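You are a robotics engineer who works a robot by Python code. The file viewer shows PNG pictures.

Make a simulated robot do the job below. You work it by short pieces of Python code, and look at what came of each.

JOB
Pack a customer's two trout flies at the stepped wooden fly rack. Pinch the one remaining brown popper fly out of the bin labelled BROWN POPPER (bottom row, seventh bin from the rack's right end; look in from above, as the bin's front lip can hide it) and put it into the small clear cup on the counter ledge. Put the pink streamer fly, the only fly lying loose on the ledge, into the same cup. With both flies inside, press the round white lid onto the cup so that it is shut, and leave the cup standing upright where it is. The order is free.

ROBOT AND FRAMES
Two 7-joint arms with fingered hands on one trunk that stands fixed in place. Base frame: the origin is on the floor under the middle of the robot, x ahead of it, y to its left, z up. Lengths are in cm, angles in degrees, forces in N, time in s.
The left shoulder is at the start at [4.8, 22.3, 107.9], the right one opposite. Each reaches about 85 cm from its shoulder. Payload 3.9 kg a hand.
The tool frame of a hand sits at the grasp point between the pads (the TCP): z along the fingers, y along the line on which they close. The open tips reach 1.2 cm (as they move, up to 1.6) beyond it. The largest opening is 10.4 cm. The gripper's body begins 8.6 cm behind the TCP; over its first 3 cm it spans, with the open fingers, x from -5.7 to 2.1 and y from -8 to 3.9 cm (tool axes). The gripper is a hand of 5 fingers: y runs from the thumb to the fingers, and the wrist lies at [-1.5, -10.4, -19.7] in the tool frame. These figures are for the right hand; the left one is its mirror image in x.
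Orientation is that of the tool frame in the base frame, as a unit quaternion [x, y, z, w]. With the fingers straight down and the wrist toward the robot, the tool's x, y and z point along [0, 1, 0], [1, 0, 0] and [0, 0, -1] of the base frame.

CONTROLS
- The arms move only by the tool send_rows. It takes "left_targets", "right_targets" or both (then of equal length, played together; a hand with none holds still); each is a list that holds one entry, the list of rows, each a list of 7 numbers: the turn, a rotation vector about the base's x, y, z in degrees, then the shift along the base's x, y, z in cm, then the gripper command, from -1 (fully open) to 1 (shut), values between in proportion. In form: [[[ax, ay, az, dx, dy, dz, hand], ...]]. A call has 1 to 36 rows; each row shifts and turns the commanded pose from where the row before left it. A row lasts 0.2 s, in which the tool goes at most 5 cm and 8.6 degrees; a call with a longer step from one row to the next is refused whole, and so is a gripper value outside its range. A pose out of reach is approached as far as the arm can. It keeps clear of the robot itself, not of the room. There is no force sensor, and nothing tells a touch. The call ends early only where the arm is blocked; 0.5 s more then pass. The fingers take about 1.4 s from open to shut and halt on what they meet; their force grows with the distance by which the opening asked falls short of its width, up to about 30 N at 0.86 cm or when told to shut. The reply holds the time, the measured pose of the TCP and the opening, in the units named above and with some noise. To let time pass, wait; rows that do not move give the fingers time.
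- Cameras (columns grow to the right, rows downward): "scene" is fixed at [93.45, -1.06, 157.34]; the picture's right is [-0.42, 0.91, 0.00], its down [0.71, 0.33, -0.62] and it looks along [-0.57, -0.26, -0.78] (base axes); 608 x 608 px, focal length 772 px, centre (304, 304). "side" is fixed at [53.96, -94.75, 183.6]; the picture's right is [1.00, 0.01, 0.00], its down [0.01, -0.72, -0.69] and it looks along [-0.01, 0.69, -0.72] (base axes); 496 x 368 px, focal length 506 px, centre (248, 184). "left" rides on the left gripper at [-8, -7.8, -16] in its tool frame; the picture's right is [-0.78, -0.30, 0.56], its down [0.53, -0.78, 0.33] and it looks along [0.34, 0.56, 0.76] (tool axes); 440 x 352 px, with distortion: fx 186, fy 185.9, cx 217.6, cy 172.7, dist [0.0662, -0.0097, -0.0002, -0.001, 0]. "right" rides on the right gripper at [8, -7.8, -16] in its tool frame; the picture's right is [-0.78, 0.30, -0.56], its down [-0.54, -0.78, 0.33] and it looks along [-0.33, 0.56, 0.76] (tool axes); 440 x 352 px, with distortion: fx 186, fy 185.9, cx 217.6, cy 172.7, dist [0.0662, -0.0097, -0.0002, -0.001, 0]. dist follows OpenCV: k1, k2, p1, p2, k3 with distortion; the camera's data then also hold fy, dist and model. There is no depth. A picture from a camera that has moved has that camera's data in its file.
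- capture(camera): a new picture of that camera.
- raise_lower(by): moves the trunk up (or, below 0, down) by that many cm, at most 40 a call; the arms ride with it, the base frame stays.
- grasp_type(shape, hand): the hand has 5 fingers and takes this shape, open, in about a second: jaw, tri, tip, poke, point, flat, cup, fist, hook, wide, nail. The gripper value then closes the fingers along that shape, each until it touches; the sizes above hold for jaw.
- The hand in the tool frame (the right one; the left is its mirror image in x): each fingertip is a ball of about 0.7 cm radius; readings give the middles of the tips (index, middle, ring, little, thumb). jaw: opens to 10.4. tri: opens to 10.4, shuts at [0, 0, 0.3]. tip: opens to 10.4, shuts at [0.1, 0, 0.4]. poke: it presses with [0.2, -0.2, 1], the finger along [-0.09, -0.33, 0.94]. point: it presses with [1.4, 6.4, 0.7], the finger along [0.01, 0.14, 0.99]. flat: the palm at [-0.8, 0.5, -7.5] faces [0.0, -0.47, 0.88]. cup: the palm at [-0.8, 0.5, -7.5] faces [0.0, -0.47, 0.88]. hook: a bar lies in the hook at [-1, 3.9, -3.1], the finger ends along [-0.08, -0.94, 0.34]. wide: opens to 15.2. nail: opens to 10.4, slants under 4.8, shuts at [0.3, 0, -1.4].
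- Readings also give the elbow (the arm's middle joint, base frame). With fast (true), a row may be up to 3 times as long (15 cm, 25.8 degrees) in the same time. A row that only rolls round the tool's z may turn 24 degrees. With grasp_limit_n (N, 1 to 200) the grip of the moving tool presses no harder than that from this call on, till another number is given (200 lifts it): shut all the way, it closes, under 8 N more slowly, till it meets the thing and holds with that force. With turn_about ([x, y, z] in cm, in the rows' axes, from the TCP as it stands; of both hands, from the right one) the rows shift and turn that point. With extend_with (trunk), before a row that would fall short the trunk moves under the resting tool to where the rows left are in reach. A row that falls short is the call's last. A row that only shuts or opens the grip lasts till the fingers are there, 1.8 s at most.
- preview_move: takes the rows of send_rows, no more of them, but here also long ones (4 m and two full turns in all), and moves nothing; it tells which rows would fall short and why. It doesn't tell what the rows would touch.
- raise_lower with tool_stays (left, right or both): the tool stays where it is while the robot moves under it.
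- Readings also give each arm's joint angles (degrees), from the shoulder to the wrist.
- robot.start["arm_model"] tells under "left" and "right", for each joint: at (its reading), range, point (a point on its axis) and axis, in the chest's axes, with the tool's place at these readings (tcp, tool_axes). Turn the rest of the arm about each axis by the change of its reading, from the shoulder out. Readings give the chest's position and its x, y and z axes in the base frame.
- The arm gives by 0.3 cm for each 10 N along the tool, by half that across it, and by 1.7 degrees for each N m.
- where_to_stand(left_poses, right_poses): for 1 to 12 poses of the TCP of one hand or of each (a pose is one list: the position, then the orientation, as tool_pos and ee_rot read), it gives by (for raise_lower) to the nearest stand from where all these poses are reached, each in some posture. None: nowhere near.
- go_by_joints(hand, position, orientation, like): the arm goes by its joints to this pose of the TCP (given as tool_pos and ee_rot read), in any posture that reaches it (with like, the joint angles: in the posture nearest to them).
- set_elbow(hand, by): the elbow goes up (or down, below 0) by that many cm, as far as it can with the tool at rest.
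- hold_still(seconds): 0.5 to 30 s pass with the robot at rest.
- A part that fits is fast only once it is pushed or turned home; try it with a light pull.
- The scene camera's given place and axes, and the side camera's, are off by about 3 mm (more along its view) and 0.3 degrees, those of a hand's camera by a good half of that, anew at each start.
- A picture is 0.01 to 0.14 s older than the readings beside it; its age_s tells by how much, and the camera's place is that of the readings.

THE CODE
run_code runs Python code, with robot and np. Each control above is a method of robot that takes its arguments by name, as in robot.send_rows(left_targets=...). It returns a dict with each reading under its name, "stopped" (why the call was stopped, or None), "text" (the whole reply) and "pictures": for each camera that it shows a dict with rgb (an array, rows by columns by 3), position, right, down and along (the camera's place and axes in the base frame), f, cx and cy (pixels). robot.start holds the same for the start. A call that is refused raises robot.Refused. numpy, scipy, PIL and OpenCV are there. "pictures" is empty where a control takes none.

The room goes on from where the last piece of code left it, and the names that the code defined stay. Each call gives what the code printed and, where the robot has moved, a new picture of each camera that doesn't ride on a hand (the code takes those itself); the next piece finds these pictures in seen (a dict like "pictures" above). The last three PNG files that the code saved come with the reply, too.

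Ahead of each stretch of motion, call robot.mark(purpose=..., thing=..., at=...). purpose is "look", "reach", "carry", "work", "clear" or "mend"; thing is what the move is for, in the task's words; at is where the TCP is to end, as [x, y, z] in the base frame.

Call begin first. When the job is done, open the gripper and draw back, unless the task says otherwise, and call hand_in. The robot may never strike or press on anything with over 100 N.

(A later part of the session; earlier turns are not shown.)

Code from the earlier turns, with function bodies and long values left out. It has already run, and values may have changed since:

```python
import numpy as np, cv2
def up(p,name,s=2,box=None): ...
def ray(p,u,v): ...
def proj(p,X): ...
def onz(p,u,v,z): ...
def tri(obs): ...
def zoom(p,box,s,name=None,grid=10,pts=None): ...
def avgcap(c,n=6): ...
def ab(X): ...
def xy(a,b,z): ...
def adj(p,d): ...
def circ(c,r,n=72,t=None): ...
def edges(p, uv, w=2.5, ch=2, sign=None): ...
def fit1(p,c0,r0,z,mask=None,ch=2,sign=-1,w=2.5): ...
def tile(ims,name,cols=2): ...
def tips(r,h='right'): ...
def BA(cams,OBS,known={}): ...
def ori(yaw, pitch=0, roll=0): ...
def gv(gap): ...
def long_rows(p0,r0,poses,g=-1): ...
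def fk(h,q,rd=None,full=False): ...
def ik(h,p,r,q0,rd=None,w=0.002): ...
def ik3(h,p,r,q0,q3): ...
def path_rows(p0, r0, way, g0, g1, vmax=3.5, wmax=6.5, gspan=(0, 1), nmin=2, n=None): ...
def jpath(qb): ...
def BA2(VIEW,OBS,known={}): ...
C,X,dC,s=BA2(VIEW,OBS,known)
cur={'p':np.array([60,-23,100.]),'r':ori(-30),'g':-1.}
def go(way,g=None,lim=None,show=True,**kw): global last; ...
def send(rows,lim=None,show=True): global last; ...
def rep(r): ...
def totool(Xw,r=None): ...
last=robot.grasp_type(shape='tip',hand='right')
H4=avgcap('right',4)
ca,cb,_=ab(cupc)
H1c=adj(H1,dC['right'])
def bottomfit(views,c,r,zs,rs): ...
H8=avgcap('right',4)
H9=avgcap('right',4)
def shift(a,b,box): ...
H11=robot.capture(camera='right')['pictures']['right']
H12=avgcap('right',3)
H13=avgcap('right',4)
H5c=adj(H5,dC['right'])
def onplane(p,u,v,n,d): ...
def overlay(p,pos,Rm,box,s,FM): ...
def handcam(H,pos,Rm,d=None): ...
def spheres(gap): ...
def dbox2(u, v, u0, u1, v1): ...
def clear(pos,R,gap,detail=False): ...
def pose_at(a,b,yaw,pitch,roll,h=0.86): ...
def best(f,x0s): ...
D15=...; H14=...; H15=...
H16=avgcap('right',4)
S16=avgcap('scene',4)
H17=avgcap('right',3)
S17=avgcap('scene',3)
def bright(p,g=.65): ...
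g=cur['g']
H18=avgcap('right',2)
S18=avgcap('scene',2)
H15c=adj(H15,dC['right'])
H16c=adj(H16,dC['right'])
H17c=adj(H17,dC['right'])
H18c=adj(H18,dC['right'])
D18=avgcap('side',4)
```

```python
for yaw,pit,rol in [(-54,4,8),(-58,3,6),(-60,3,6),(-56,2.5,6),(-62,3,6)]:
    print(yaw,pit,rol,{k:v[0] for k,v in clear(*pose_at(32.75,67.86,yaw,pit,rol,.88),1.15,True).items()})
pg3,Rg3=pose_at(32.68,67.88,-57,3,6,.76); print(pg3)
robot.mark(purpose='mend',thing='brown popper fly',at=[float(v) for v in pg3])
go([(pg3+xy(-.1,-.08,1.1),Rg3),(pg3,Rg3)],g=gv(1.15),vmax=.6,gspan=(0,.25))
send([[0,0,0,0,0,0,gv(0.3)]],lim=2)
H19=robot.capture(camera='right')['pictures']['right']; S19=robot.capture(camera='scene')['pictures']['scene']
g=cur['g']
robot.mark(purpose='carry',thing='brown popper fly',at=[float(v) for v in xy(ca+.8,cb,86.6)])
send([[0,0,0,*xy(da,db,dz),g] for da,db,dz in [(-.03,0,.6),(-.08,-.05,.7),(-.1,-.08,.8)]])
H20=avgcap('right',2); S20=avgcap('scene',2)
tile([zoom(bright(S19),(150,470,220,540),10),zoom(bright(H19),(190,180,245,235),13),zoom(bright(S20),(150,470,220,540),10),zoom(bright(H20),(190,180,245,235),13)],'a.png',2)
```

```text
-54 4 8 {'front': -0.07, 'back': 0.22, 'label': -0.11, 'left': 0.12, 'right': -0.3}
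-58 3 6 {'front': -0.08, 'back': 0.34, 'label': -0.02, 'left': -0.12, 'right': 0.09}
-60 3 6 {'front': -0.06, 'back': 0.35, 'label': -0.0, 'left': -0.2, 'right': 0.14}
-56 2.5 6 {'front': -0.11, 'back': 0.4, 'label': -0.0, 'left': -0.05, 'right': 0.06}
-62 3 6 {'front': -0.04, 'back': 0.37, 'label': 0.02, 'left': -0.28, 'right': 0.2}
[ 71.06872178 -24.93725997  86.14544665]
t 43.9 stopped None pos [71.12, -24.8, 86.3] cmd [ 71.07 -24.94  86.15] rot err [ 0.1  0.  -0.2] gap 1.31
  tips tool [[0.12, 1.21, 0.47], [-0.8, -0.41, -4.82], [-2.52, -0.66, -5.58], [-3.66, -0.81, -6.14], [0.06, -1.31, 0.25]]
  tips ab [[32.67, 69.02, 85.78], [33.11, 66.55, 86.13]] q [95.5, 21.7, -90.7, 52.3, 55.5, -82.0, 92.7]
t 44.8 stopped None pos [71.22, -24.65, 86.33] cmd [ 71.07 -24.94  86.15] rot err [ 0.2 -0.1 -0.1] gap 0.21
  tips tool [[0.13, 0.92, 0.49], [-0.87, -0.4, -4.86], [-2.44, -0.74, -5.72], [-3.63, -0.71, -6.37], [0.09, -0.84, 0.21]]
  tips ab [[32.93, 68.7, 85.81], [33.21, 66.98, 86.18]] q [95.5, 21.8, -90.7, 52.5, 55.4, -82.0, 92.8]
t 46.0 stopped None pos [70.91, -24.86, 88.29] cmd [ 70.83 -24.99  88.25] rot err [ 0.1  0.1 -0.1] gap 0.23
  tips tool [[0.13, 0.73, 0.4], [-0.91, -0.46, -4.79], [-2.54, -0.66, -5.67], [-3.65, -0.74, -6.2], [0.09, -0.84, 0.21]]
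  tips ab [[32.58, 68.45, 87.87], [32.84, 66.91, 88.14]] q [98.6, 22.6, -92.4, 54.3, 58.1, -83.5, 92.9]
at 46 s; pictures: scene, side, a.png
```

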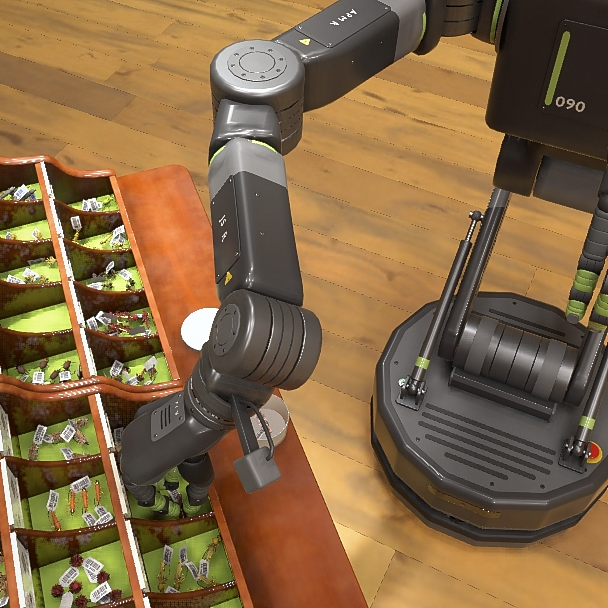

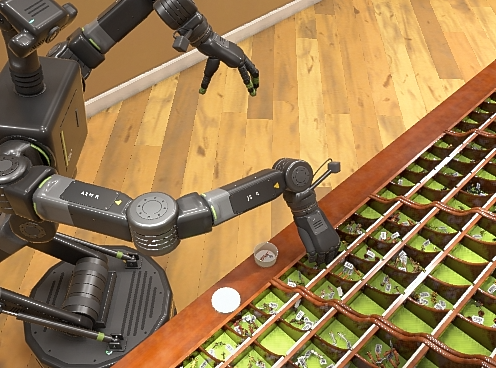

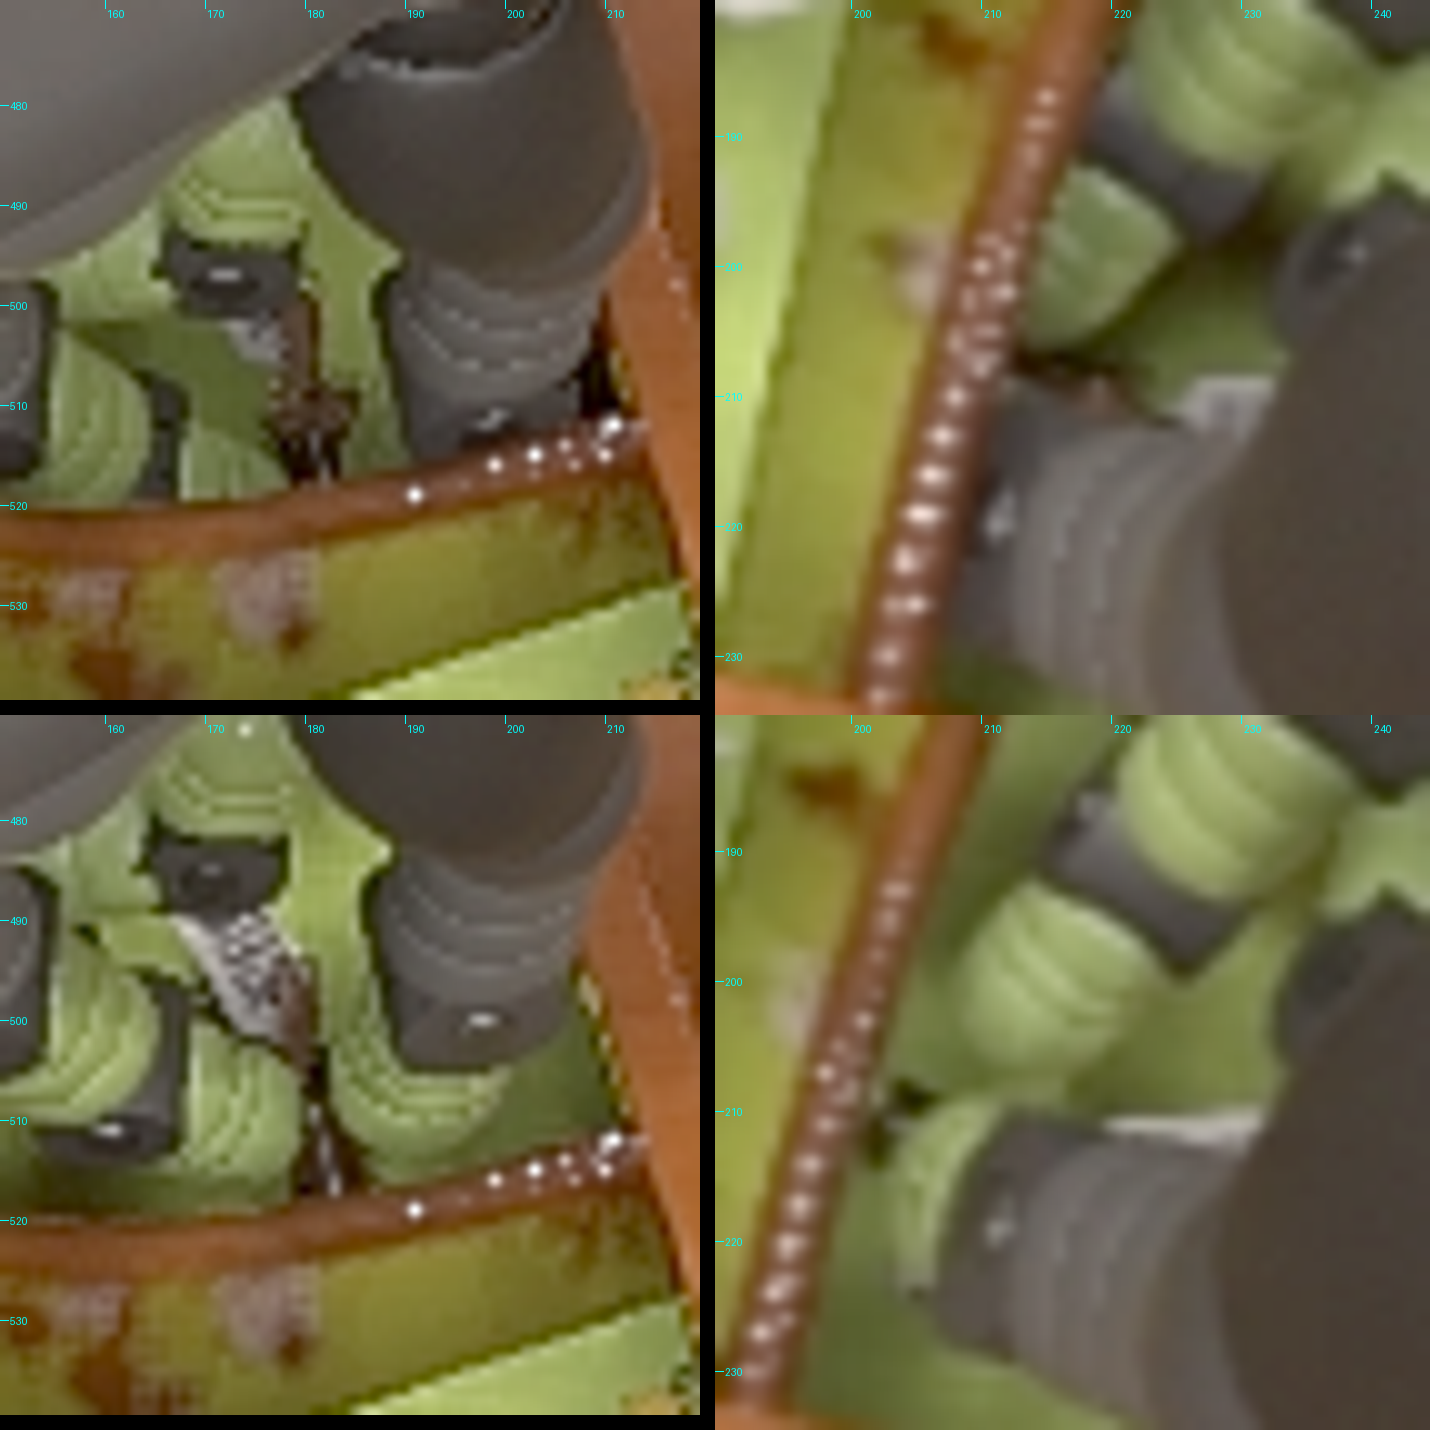

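```python
for a0,b0 in [(31.5,67.72),(31.5,68.0)]:
  for pit in [-5,-2.5,0,2.5]:
    for yaw in [-50,-60,-70,-80]:
        s=best(lambda x:clear(*pose_at(a0,b0,yaw,pit,x[0],.8),1.4),[(np.array([0.]),np.array([4.]))])
        print(a0,b0,'pitch',pit,'yaw',yaw,'roll',s.x.round(0),{k:v[0] for k,v in clear(*pose_at(a0,b0,yaw,pit,s.x[0],.8),1.4,True).items()})
H20c=adj(H20,dC['right'])
for z in [85.55,85.8]: print(z,[ab(onz(C['scene'],u,v,z)).round(2) for u,v in [(181,508),(183,517),(178.5,495)]],ab(onz(H20c,204,210.5,z)).round(2))
D20=avgcap('side',4); L20=avgcap('left',4)
tile([zoom(bright(D20),(300,245,335,280),20,grid=5),zoom(bright(S20),(160,480,200,525),16,grid=5)],'a.png')
```

```text
31.5 67.72 pitch -5 yaw -50 roll [2.] {'front': -0.71, 'back': 1.08, 'label': 0.49, 'left': 1.25, 'right': 0.04}
31.5 67.72 pitch -5 yaw -60 roll [-22.] {'front': -0.6, 'back': 0.56, 'label': 0.11, 'left': -0.59, 'right': 1.64}
31.5 67.72 pitch -5 yaw -70 roll [-14.] {'front': -0.36, 'back': 0.41, 'label': 0.15, 'left': -0.36, 'right': 0.98}
31.5 67.72 pitch -5 yaw -80 roll [-2.] {'front': -0.27, 'back': 1.14, 'label': 0.71, 'left': -0.27, 'right': 0.29}
31.5 67.72 pitch -2.5 yaw -50 roll [1.] {'front': -0.56, 'back': 0.9, 'label': 0.34, 'left': 1.2, 'right': 0.16}
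31.5 67.72 pitch -2.5 yaw -60 roll [-20.] {'front': -0.46, 'back': 0.3, 'label': -0.03, 'left': -0.46, 'right': 1.38}
31.5 67.72 pitch -2.5 yaw -70 roll [-12.] {'front': -0.24, 'back': 0.23, 'label': 0.04, 'left': -0.24, 'right': 0.69}
31.5 67.72 pitch -2.5 yaw -80 roll [-1.] {'front': -0.15, 'back': 0.94, 'label': 0.57, 'left': -0.15, 'right': 0.07}
31.5 67.72 pitch 0 yaw -50 roll [-10.] {'front': -0.44, 'back': 0.63, 'label': 0.11, 'left': 0.14, 'right': 0.8}
31.5 67.72 pitch 0 yaw -60 roll [-16.] {'front': -0.31, 'back': 0.09, 'label': -0.14, 'left': -0.3, 'right': 1.02}
31.5 67.72 pitch 0 yaw -70 roll [-10.] {'front': -0.1, 'back': 0.03, 'label': -0.07, 'left': -0.1, 'right': 0.42}
31.5 67.72 pitch 0 yaw -80 roll [-1.] {'front': 0.0, 'back': 0.6, 'label': 0.38, 'left': -0.08, 'right': -0.08}
31.5 67.72 pitch 2.5 yaw -50 roll [-13.] {'front': -0.33, 'back': 0.26, 'label': -0.08, 'left': -0.33, 'right': 0.89}
31.5 67.72 pitch 2.5 yaw -60 roll [-9.] {'front': -0.17, 'back': 0.02, 'label': -0.17, 'left': 0.41, 'right': 0.38}
31.5 67.72 pitch 2.5 yaw -70 roll [-5.] {'front': -0.0, 'back': 0.03, 'label': -0.07, 'left': 0.21, 'right': -0.07}
31.5 67.72 pitch 2.5 yaw -80 roll [-4.] {'front': 0.21, 'back': 0.1, 'label': 0.05, 'left': -0.1, 'right': -0.1}
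31.5 68.0 pitch -5 yaw -50 roll [-3.] {'front': -0.56, 'back': 0.77, 'label': 0.17, 'left': 0.89, 'right': 0.44}
31.5 68.0 pitch -5 yaw -60 roll [-18.] {'front': -0.35, 'back': 0.39, 'label': -0.1, 'left': -0.35, 'right': 1.32}
31.5 68.0 pitch -5 yaw -70 roll [-9.] {'front': -0.16, 'back': 0.44, 'label': 0.05, 'left': -0.16, 'right': 0.57}
31.5 68.0 pitch -5 yaw -80 roll [3.] {'front': -0.11, 'back': 1.17, 'label': 0.61, 'left': -0.11, 'right': -0.06}
31.5 68.0 pitch -2.5 yaw -50 roll [-3.] {'front': -0.4, 'back': 0.61, 'label': 0.04, 'left': 0.85, 'right': 0.38}
31.5 68.0 pitch -2.5 yaw -60 roll [-15.] {'front': -0.22, 'back': 0.17, 'label': -0.22, 'left': -0.19, 'right': 0.99}
31.5 68.0 pitch -2.5 yaw -70 roll [-7.] {'front': -0.05, 'back': 0.27, 'label': -0.05, 'left': -0.02, 'right': 0.27}
31.5 68.0 pitch -2.5 yaw -80 roll [1.] {'front': 0.07, 'back': 0.78, 'label': 0.37, 'left': -0.11, 'right': -0.11}
31.5 68.0 pitch 0 yaw -50 roll [-3.] {'front': -0.23, 'back': 0.44, 'label': -0.1, 'left': 0.78, 'right': 0.24}
31.5 68.0 pitch 0 yaw -60 roll [-2.] {'front': -0.14, 'back': 0.3, 'label': -0.14, 'left': 0.66, 'right': -0.0}
31.5 68.0 pitch 0 yaw -70 roll [-3.] {'front': 0.05, 'back': 0.18, 'label': -0.11, 'left': 0.2, 'right': -0.11}
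31.5 68.0 pitch 0 yaw -80 roll [-2.] {'front': 0.27, 'back': 0.28, 'label': 0.07, 'left': -0.12, 'right': -0.12}
31.5 68.0 pitch 2.5 yaw -50 roll [3.] {'front': -0.11, 'back': 0.2, 'label': -0.26, 'left': 1.33, 'right': -0.26}
31.5 68.0 pitch 2.5 yaw -60 roll [1.] {'front': -0.0, 'back': 0.1, 'label': -0.26, 'left': 0.83, 'right': -0.26}
31.5 68.0 pitch 2.5 yaw -70 roll [-3.] {'front': 0.19, 'back': -0.11, 'label': -0.28, 'left': 0.3, 'right': -0.28}
31.5 68.0 pitch 2.5 yaw -80 roll [-4.] {'front': 0.45, 'back': -0.15, 'label': -0.19, 'left': -0.1, 'right': -0.19}
85.55 [array([31.53, 67.63, 85.55]), array([32.51, 67.69, 85.55]), array([30.11, 67.52, 85.55])] [32.67 67.9  85.55]
85.8 [array([31.65, 67.63, 85.8 ]), array([32.63, 67.68, 85.8 ]), array([30.23, 67.52, 85.8 ])] [32.76 67.83 85.8 ]
at 46 s; pictures: a.png
```

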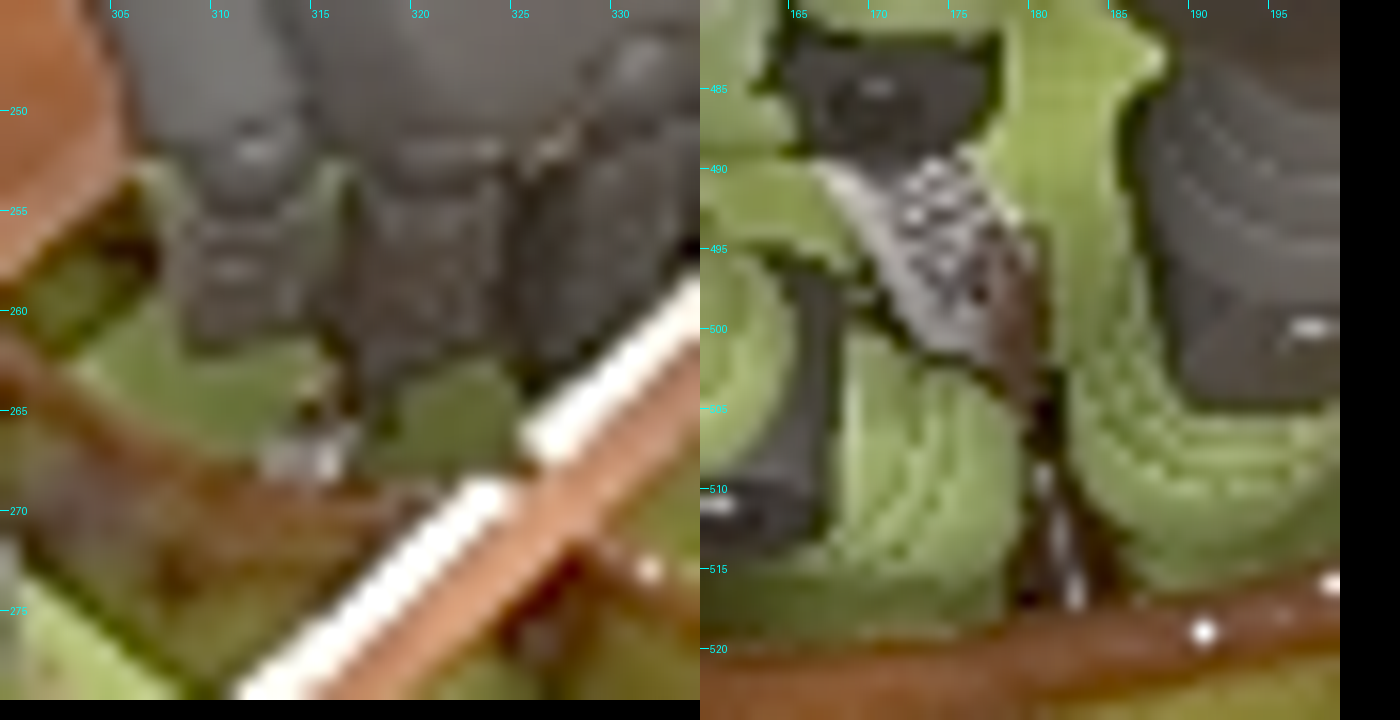

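```python
for yaw,rol in [(-55,-3),(-58,-5),(-62,-5),(-58,0)]:
    print(yaw,rol,{k:v[0] for k,v in clear(*pose_at(31.55,67.8,yaw,2.5,rol,.88),1.4,True).items()},{k:v[0] for k,v in clear(*pose_at(31.55,68.05,yaw,-2.5,rol,.8),.9,True).items()})
pA,RA=pose_at(31.45,67.8,-58,2.5,-3,.86)
pB,RB=pose_at(31.45,68.05,-58,-2.5,-3,.79)
robot.mark(purpose='mend',thing='brown popper fly',at=[float(v) for v in pB])
go([(pA+xy(0,-.15,1.7),RA)],g=gv(1.4),n=4,gspan=(0,.5))
H21=avgcap('right',3); S21=avgcap('scene',3)
tile([zoom(bright(S21),(150,470,220,540),10,pts=proj(adj(S21,dC['scene']),tips(last)[[0,4]])),zoom(bright(H21),(185,180,245,235),13)],'a.png',2)
```

```text
-55 -3 {'front': -0.22, 'back': 0.22, 'label': -0.13, 'left': 0.82, 'right': 0.22} {'front': -0.16, 'back': 0.62, 'label': 0.1, 'left': 0.79, 'right': 0.29}
-58 -5 {'front': -0.16, 'back': 0.11, 'label': -0.17, 'left': 0.62, 'right': 0.25} {'front': -0.11, 'back': 0.53, 'label': 0.07, 'left': 0.57, 'right': 0.34}
-62 -5 {'front': -0.09, 'back': 0.04, 'label': -0.18, 'left': 0.47, 'right': 0.12} {'front': -0.04, 'back': 0.45, 'label': 0.05, 'left': 0.41, 'right': 0.25}
-58 0 {'front': -0.2, 'back': 0.28, 'label': -0.08, 'left': 0.82, 'right': -0.07} {'front': -0.14, 'back': 0.66, 'label': 0.16, 'left': 0.8, 'right': -0.0}
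t 47.3 stopped None pos [70.12, -25.39, 88.02] cmd [ 70.08 -25.61  87.95] rot err [ 0.  -0.  -0.2] gap 1.58
  tips tool [[0.14, 1.4, 0.44], [-0.88, -0.36, -4.71], [-2.42, -0.68, -5.48], [-3.65, -0.74, -6.2], [0.02, -1.47, 0.3]]
  tips ab [[31.42, 68.9, 87.51], [31.98, 66.1, 87.78]] q [99.0, 16.5, -94.0, 44.0, 59.0, -88.8, 85.5]
at 47 s; pictures: scene, side, a.png
```

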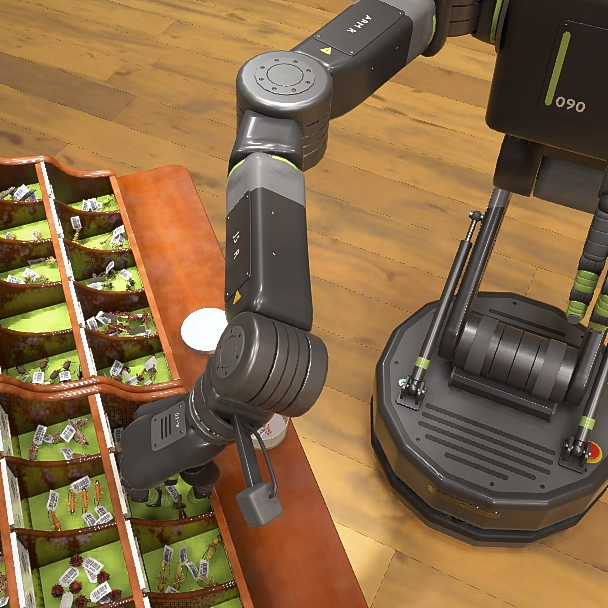

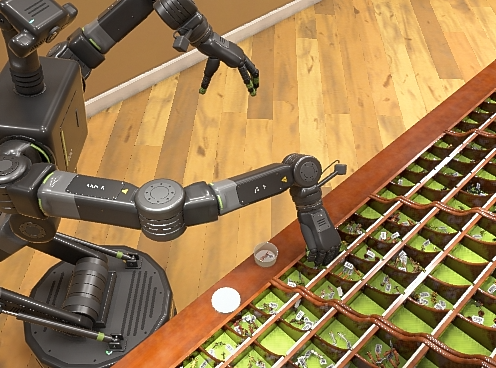

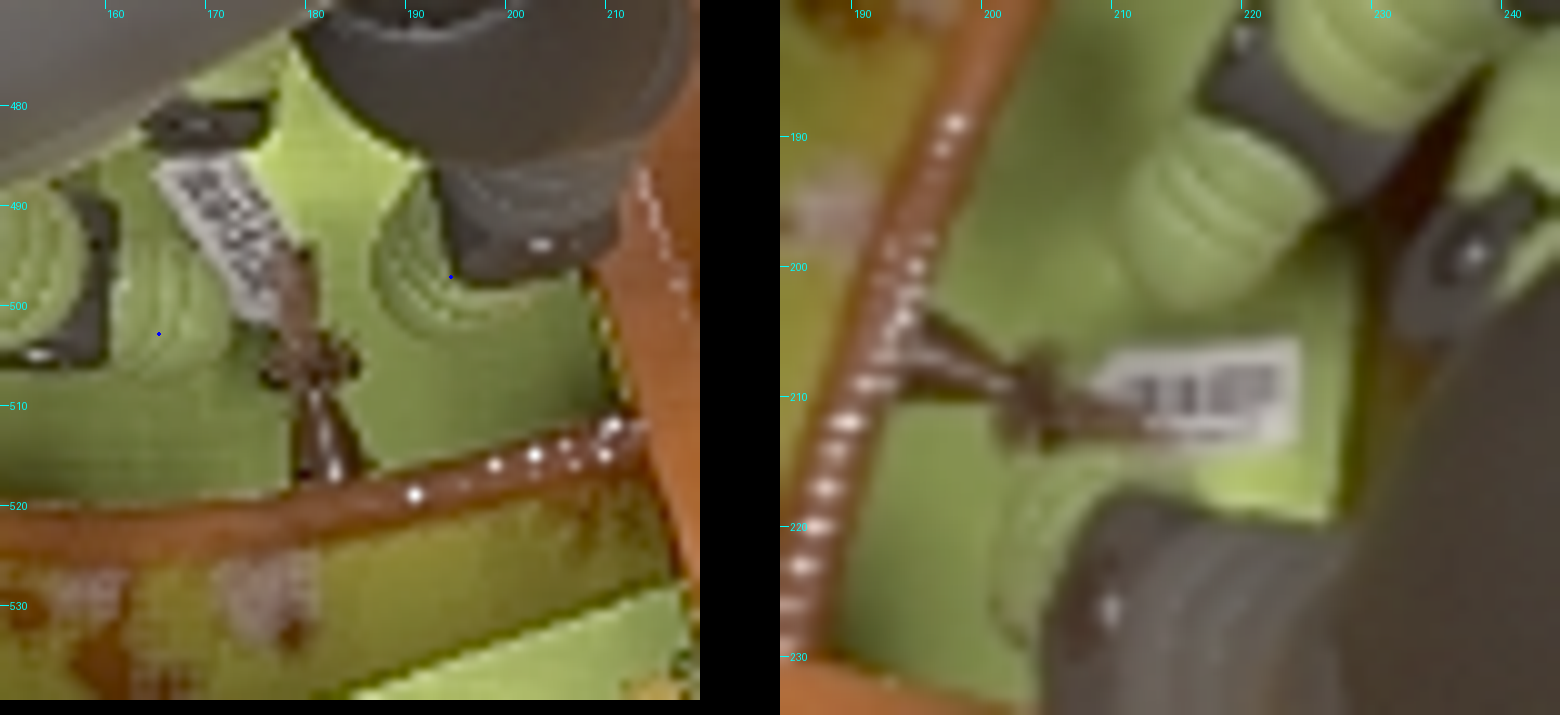

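```python
hc=handcam(H21,cur['p'],cur['r'].as_matrix())
for h in (hc,adj(H21,dC['right'])):
    print([ab(tri([(C['scene'],*s_),(h,*h_)])[0]).round(2) for s_,h_ in [((180.2,505.8),(204.3,210)),((178.8,495),(215,212.5)),((169,484.5),(224,209.5))]])
def gauge(H,ref=None):
    ref=ref or H15
    A=cv2.cvtColor(ref['rgb'],cv2.COLOR_RGB2GRAY).astype(np.float32);B=cv2.cvtColor(H['rgb'],cv2.COLOR_RGB2GRAY).astype(np.float32); o=[]
    for (u0,v0,u1,v1) in [(222,176,234,194),(211,220,231,238)]:
        T=cv2.resize(A[v0:v1,u0:u1],None,fx=8,fy=8,interpolation=cv2.INTER_CUBIC); I=cv2.resize(B[v0-8:v1+8,u0-5:u1+5],None,fx=8,fy=8,interpolation=cv2.INTER_CUBIC)
        m=cv2.matchTemplate(I,T,cv2.TM_CCOEFF_NORMED); _,mx,_,l=cv2.minMaxLoc(m); o.append((l[0]/8-5,l[1]/8-8,round(mx,2)))
    return o,o[0][1]-o[1][1]
for nm,h in [('1.9',H8),('1.6',H14),('1.4',H21),('1.25',H15),('.6',H18),('.3',H20),('pink .62',H11),('pink lifted',H12),('pink cup',H13),('pop .6',H17),('pop .3',H19),('try1',H4),('try3',H9)]: print(nm,gauge(h))
```

```text
[array([31.52, 67.64, 86.1 ]), array([30.87, 67.45, 87.2 ]), array([29.39, 68.14, 86.87])]
[array([31.59, 67.67, 86.07]), array([30.89, 67.49, 87.09]), array([29.39, 68.18, 86.74])]
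1.9 ([(1.25, -2.75, 0.98), (-0.375, 3.125, 0.97)], -5.875)
1.6 ([(0.5, -1.0, 0.94), (0.125, 1.625, 0.98)], -2.625)
1.4 ([(0.75, -0.625, 0.95), (0.125, 1.625, 0.98)], -2.25)
1.25 ([(0.0, 0.0, 1.0), (0.125, 0.0, 1.0)], 0.0)
.6 ([(0.0, 1.125, 0.99), (0.75, -2.625, 0.97)], 3.75)
.3 ([(-1.375, 3.625, 0.97), (1.5, -6.125, 0.96)], 9.75)
pink .62 ([(-0.25, 1.0, 0.97), (0.75, -1.75, 0.95)], 2.75)
pink lifted ([(-0.25, 1.125, 0.98), (0.625, -1.5, 0.95)], 2.625)
pink cup ([(-0.375, 1.0, 0.94), (1.25, -1.625, 0.91)], 2.625)
pop .6 ([(2.0, 3.25, 0.86), (1.375, -2.375, 0.92)], 5.625)
pop .3 ([(0.625, 3.25, 0.87), (2.25, -6.5, 0.9)], 9.75)
try1 ([(-0.5, 1.125, 0.97), (1.125, -4.625, 0.95)], 5.75)
try3 ([(-1.125, 2.5, 0.97), (0.5, -1.125, 0.96)], 3.625)
at 47 s; pictures: none, as the robot has not moved
```

```python
pA,RA=pose_at(31.42,67.82,-58,2.5,-3,.86)
pB,RB=pose_at(31.42,68.08,-58,-1.5,-3,.82)
rows=path_rows(cur['p'],cur['r'],[(pA+[0,0,.3],RA)],gv(1.4),gv(1.4),n=3)+path_rows(pA+[0,0,.3],RA,[(pB,RB)],gv(1.4),gv(1.4),n=3)
send(rows)
H22=robot.capture(camera='right')['pictures']['right']; S22=robot.capture(camera='scene')['pictures']['scene']
print(gauge(H22))
tile([zoom(bright(S22),(150,470,220,540),10),zoom(bright(H22),(185,180,245,235),13)],'a.png',2)
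```

```text
t 49.0 stopped None pos [70.44, -25.82, 86.36] cmd [ 70.35 -25.92  86.21] rot err [ 0.1  0.1 -0.1] gap 1.42
  tips tool [[0.14, 1.4, 0.44], [-0.88, -0.36, -4.71], [-2.55, -0.69, -5.58], [-3.65, -0.74, -6.2], [0.11, -1.43, 0.27]]
  tips ab [[31.35, 69.47, 85.95], [31.96, 66.7, 86.05]] q [97.4, 16.5, -95.6, 45.7, 55.4, -87.4, 88.4]
([(0.875, -0.625, 0.92), (0.375, -0.75, 0.89)], 0.125)
at 49 s; pictures: scene, side, a.png
```

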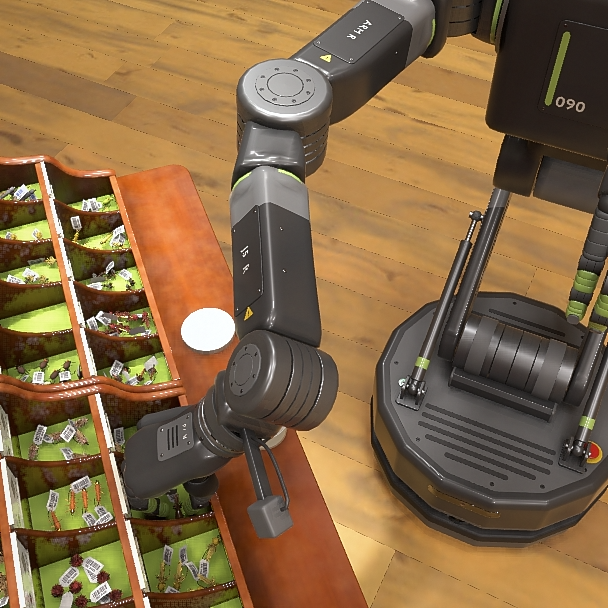

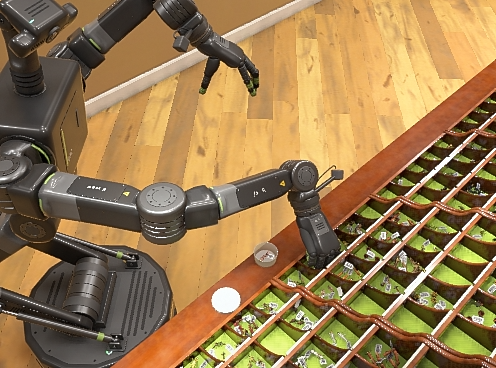

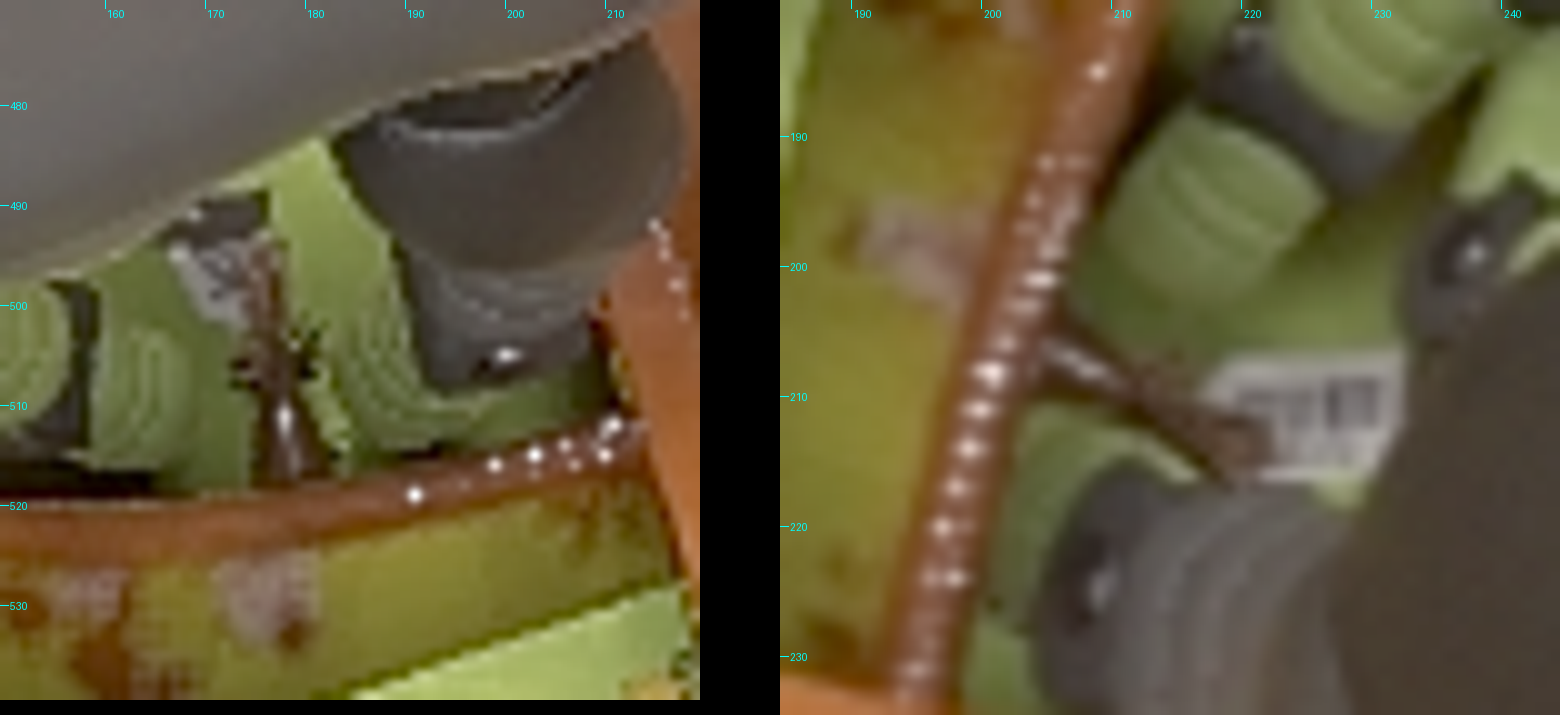

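```python
send([[0,0,0,0,0,0,gv(0.55)]],lim=2)
H23=robot.capture(camera='right')['pictures']['right']; S23=robot.capture(camera='scene')['pictures']['scene']
print(gauge(H23))
tile([zoom(bright(S23),(150,470,220,540),10),zoom(bright(H23),(185,180,245,235),13)],'a.png',2)
```

```text
t 50.0 stopped None pos [70.43, -25.82, 86.29] cmd [ 70.35 -25.92  86.21] rot err [ 0.2 -0.   0. ] gap 1.18
  tips tool [[0.02, 1.08, 0.4], [-0.83, -0.32, -5.0], [-2.51, -0.68, -5.85], [-3.59, -0.82, -6.44], [-0.04, -1.22, 0.21]]
  tips ab [[31.3, 69.12, 85.91], [31.77, 66.86, 86.05]] q [97.3, 16.6, -95.6, 46.0, 55.4, -87.4, 88.5]
([(0.75, 1.0, 0.9), (1.25, -1.5, 0.89)], 2.5)
at 50 s; pictures: scene, side, a.png
```

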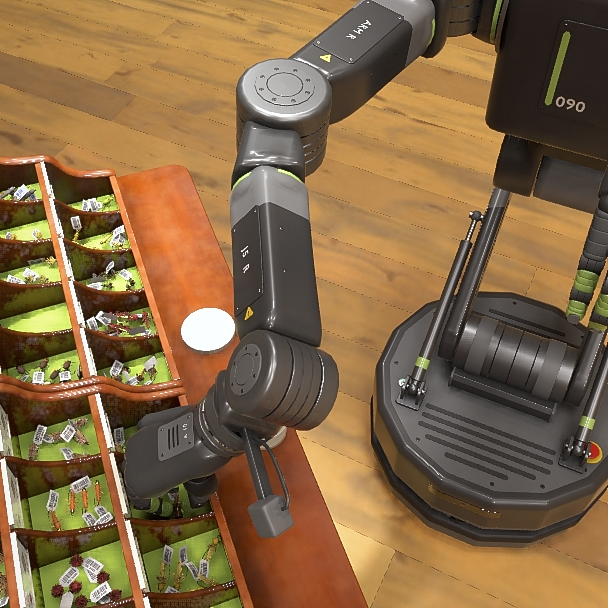

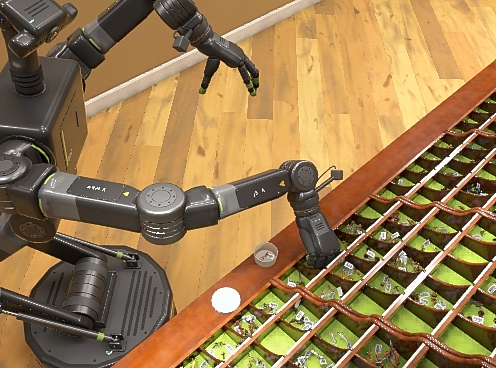

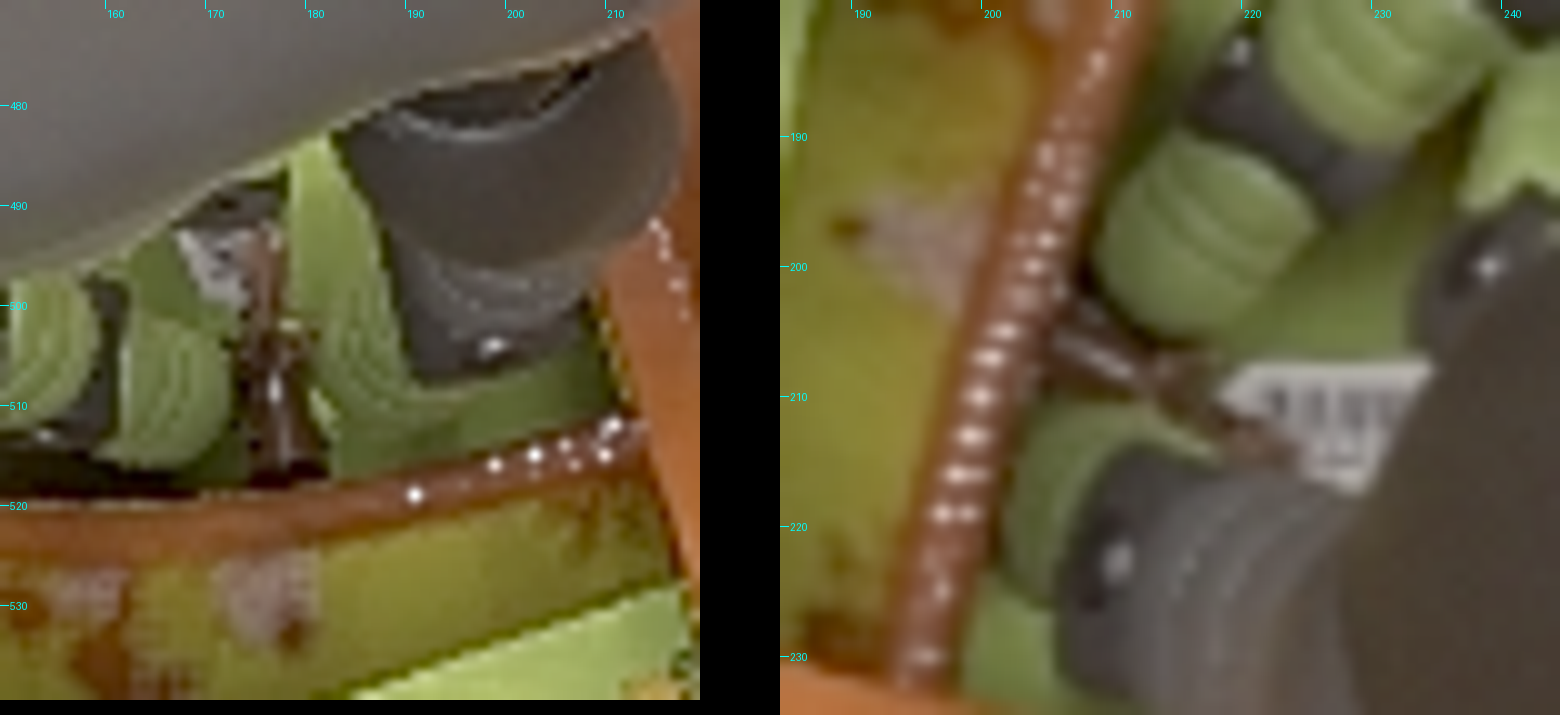

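```python
robot.mark(purpose='carry',thing='brown popper fly',at=[float(v) for v in xy(ca+.5,cb,86.6)])
g=cur['g']
send([[0,0,0,*xy(da,db,dz),g] for da,db,dz in [(0,0,.4),(0,-.03,.6),(0,-.07,.8),(0,-.1,.7)]])
H24=robot.capture(camera='right')['pictures']['right']; S24=robot.capture(camera='scene')['pictures']['scene']
print(gauge(H24))
tile([zoom(bright(S24),(150,460,220,530),10),zoom(bright(H24),(185,180,245,235),13)],'a.png',2)
```

```text
t 51.6 stopped None pos [70.32, -25.67, 88.7] cmd [ 70.21 -25.77  88.71] rot err [ 0.2 -0.   0. ] gap 1.18
  tips tool [[0.02, 1.08, 0.4], [-0.75, -0.35, -5.15], [-2.6, -0.59, -5.88], [-3.59, -0.82, -6.44], [-0.04, -1.22, 0.21]]
  tips ab [[31.33, 68.94, 88.32], [31.79, 66.68, 88.46]] q [99.3, 16.9, -94.6, 46.7, 55.6, -89.5, 87.5]
([(0.125, 0.625, 0.96), (1.125, -2.125, 0.93)], 2.75)
at 52 s; pictures: scene, side, a.png
```

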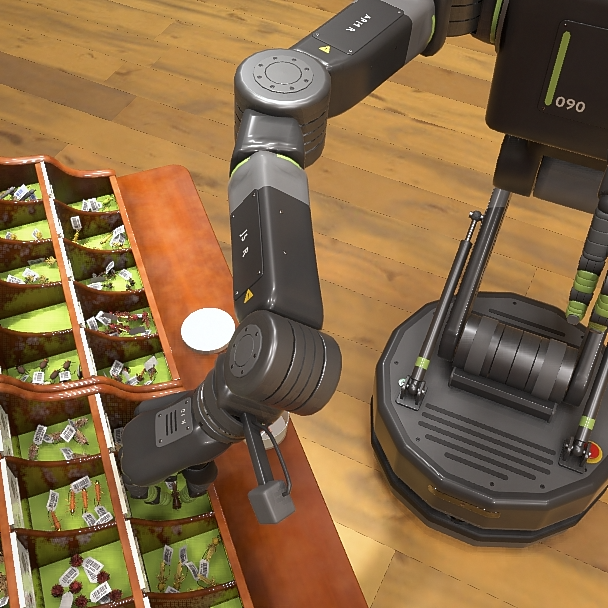

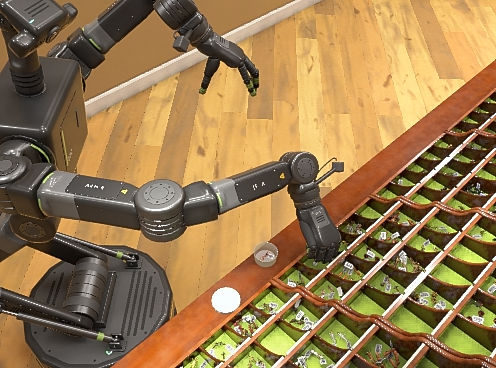

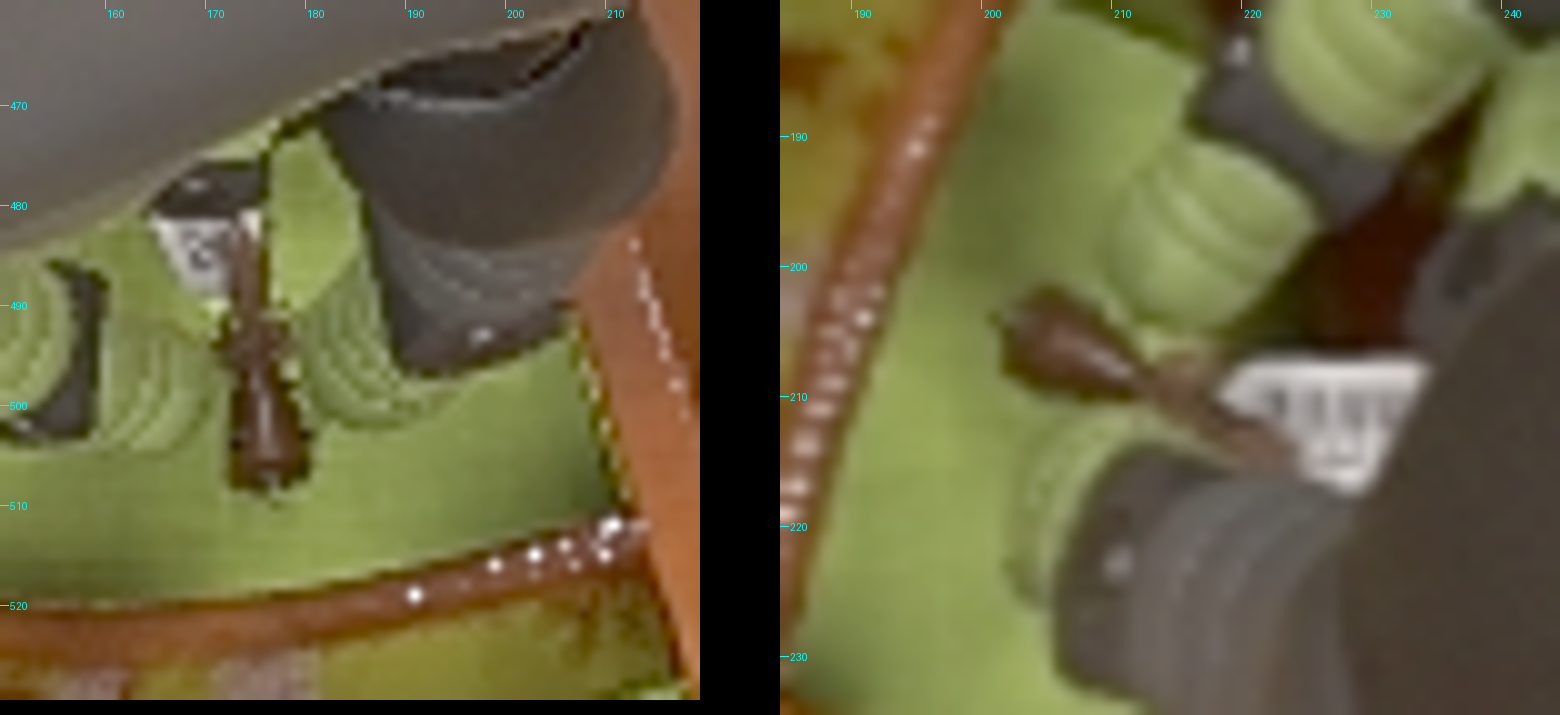

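```python
for nm,o in {'head':[(C['scene'],255.7,407.5),(C['side'],260,260)],'mid':[(C['scene'],261,418),(C['side'],263.5,256.5)]}.items(): print(nm,ab(tri(o)[0]).round(2))
for z in [84.4,84.7]: print(z,[ab(onz(C['side'],u,v,z)).round(2) for u,v in [(260,260),(267.3,252),(271.5,256.5)]])
print('cup',ca,cb)
tile([zoom(H14,(165,165,255,255),9),zoom(D15,(248,236,283,271),23,grid=5)],'a.png')
zoom(H24,(0,0,440,352),3,'b.png',grid=0)
```

```text
head [22.87 57.11 85.02]
mid [24.25 56.95 84.91]
84.4 [array([23.21, 56.89, 84.4 ]), array([26.14, 56.47, 84.4 ]), array([25.9 , 58.09, 84.4 ])]
84.7 [array([23.06, 57.03, 84.7 ]), array([25.97, 56.62, 84.7 ]), array([25.74, 58.24, 84.7 ])]
cup 24.829423511139243 56.94886260894468
at 52 s; pictures: a.png, b.png
```

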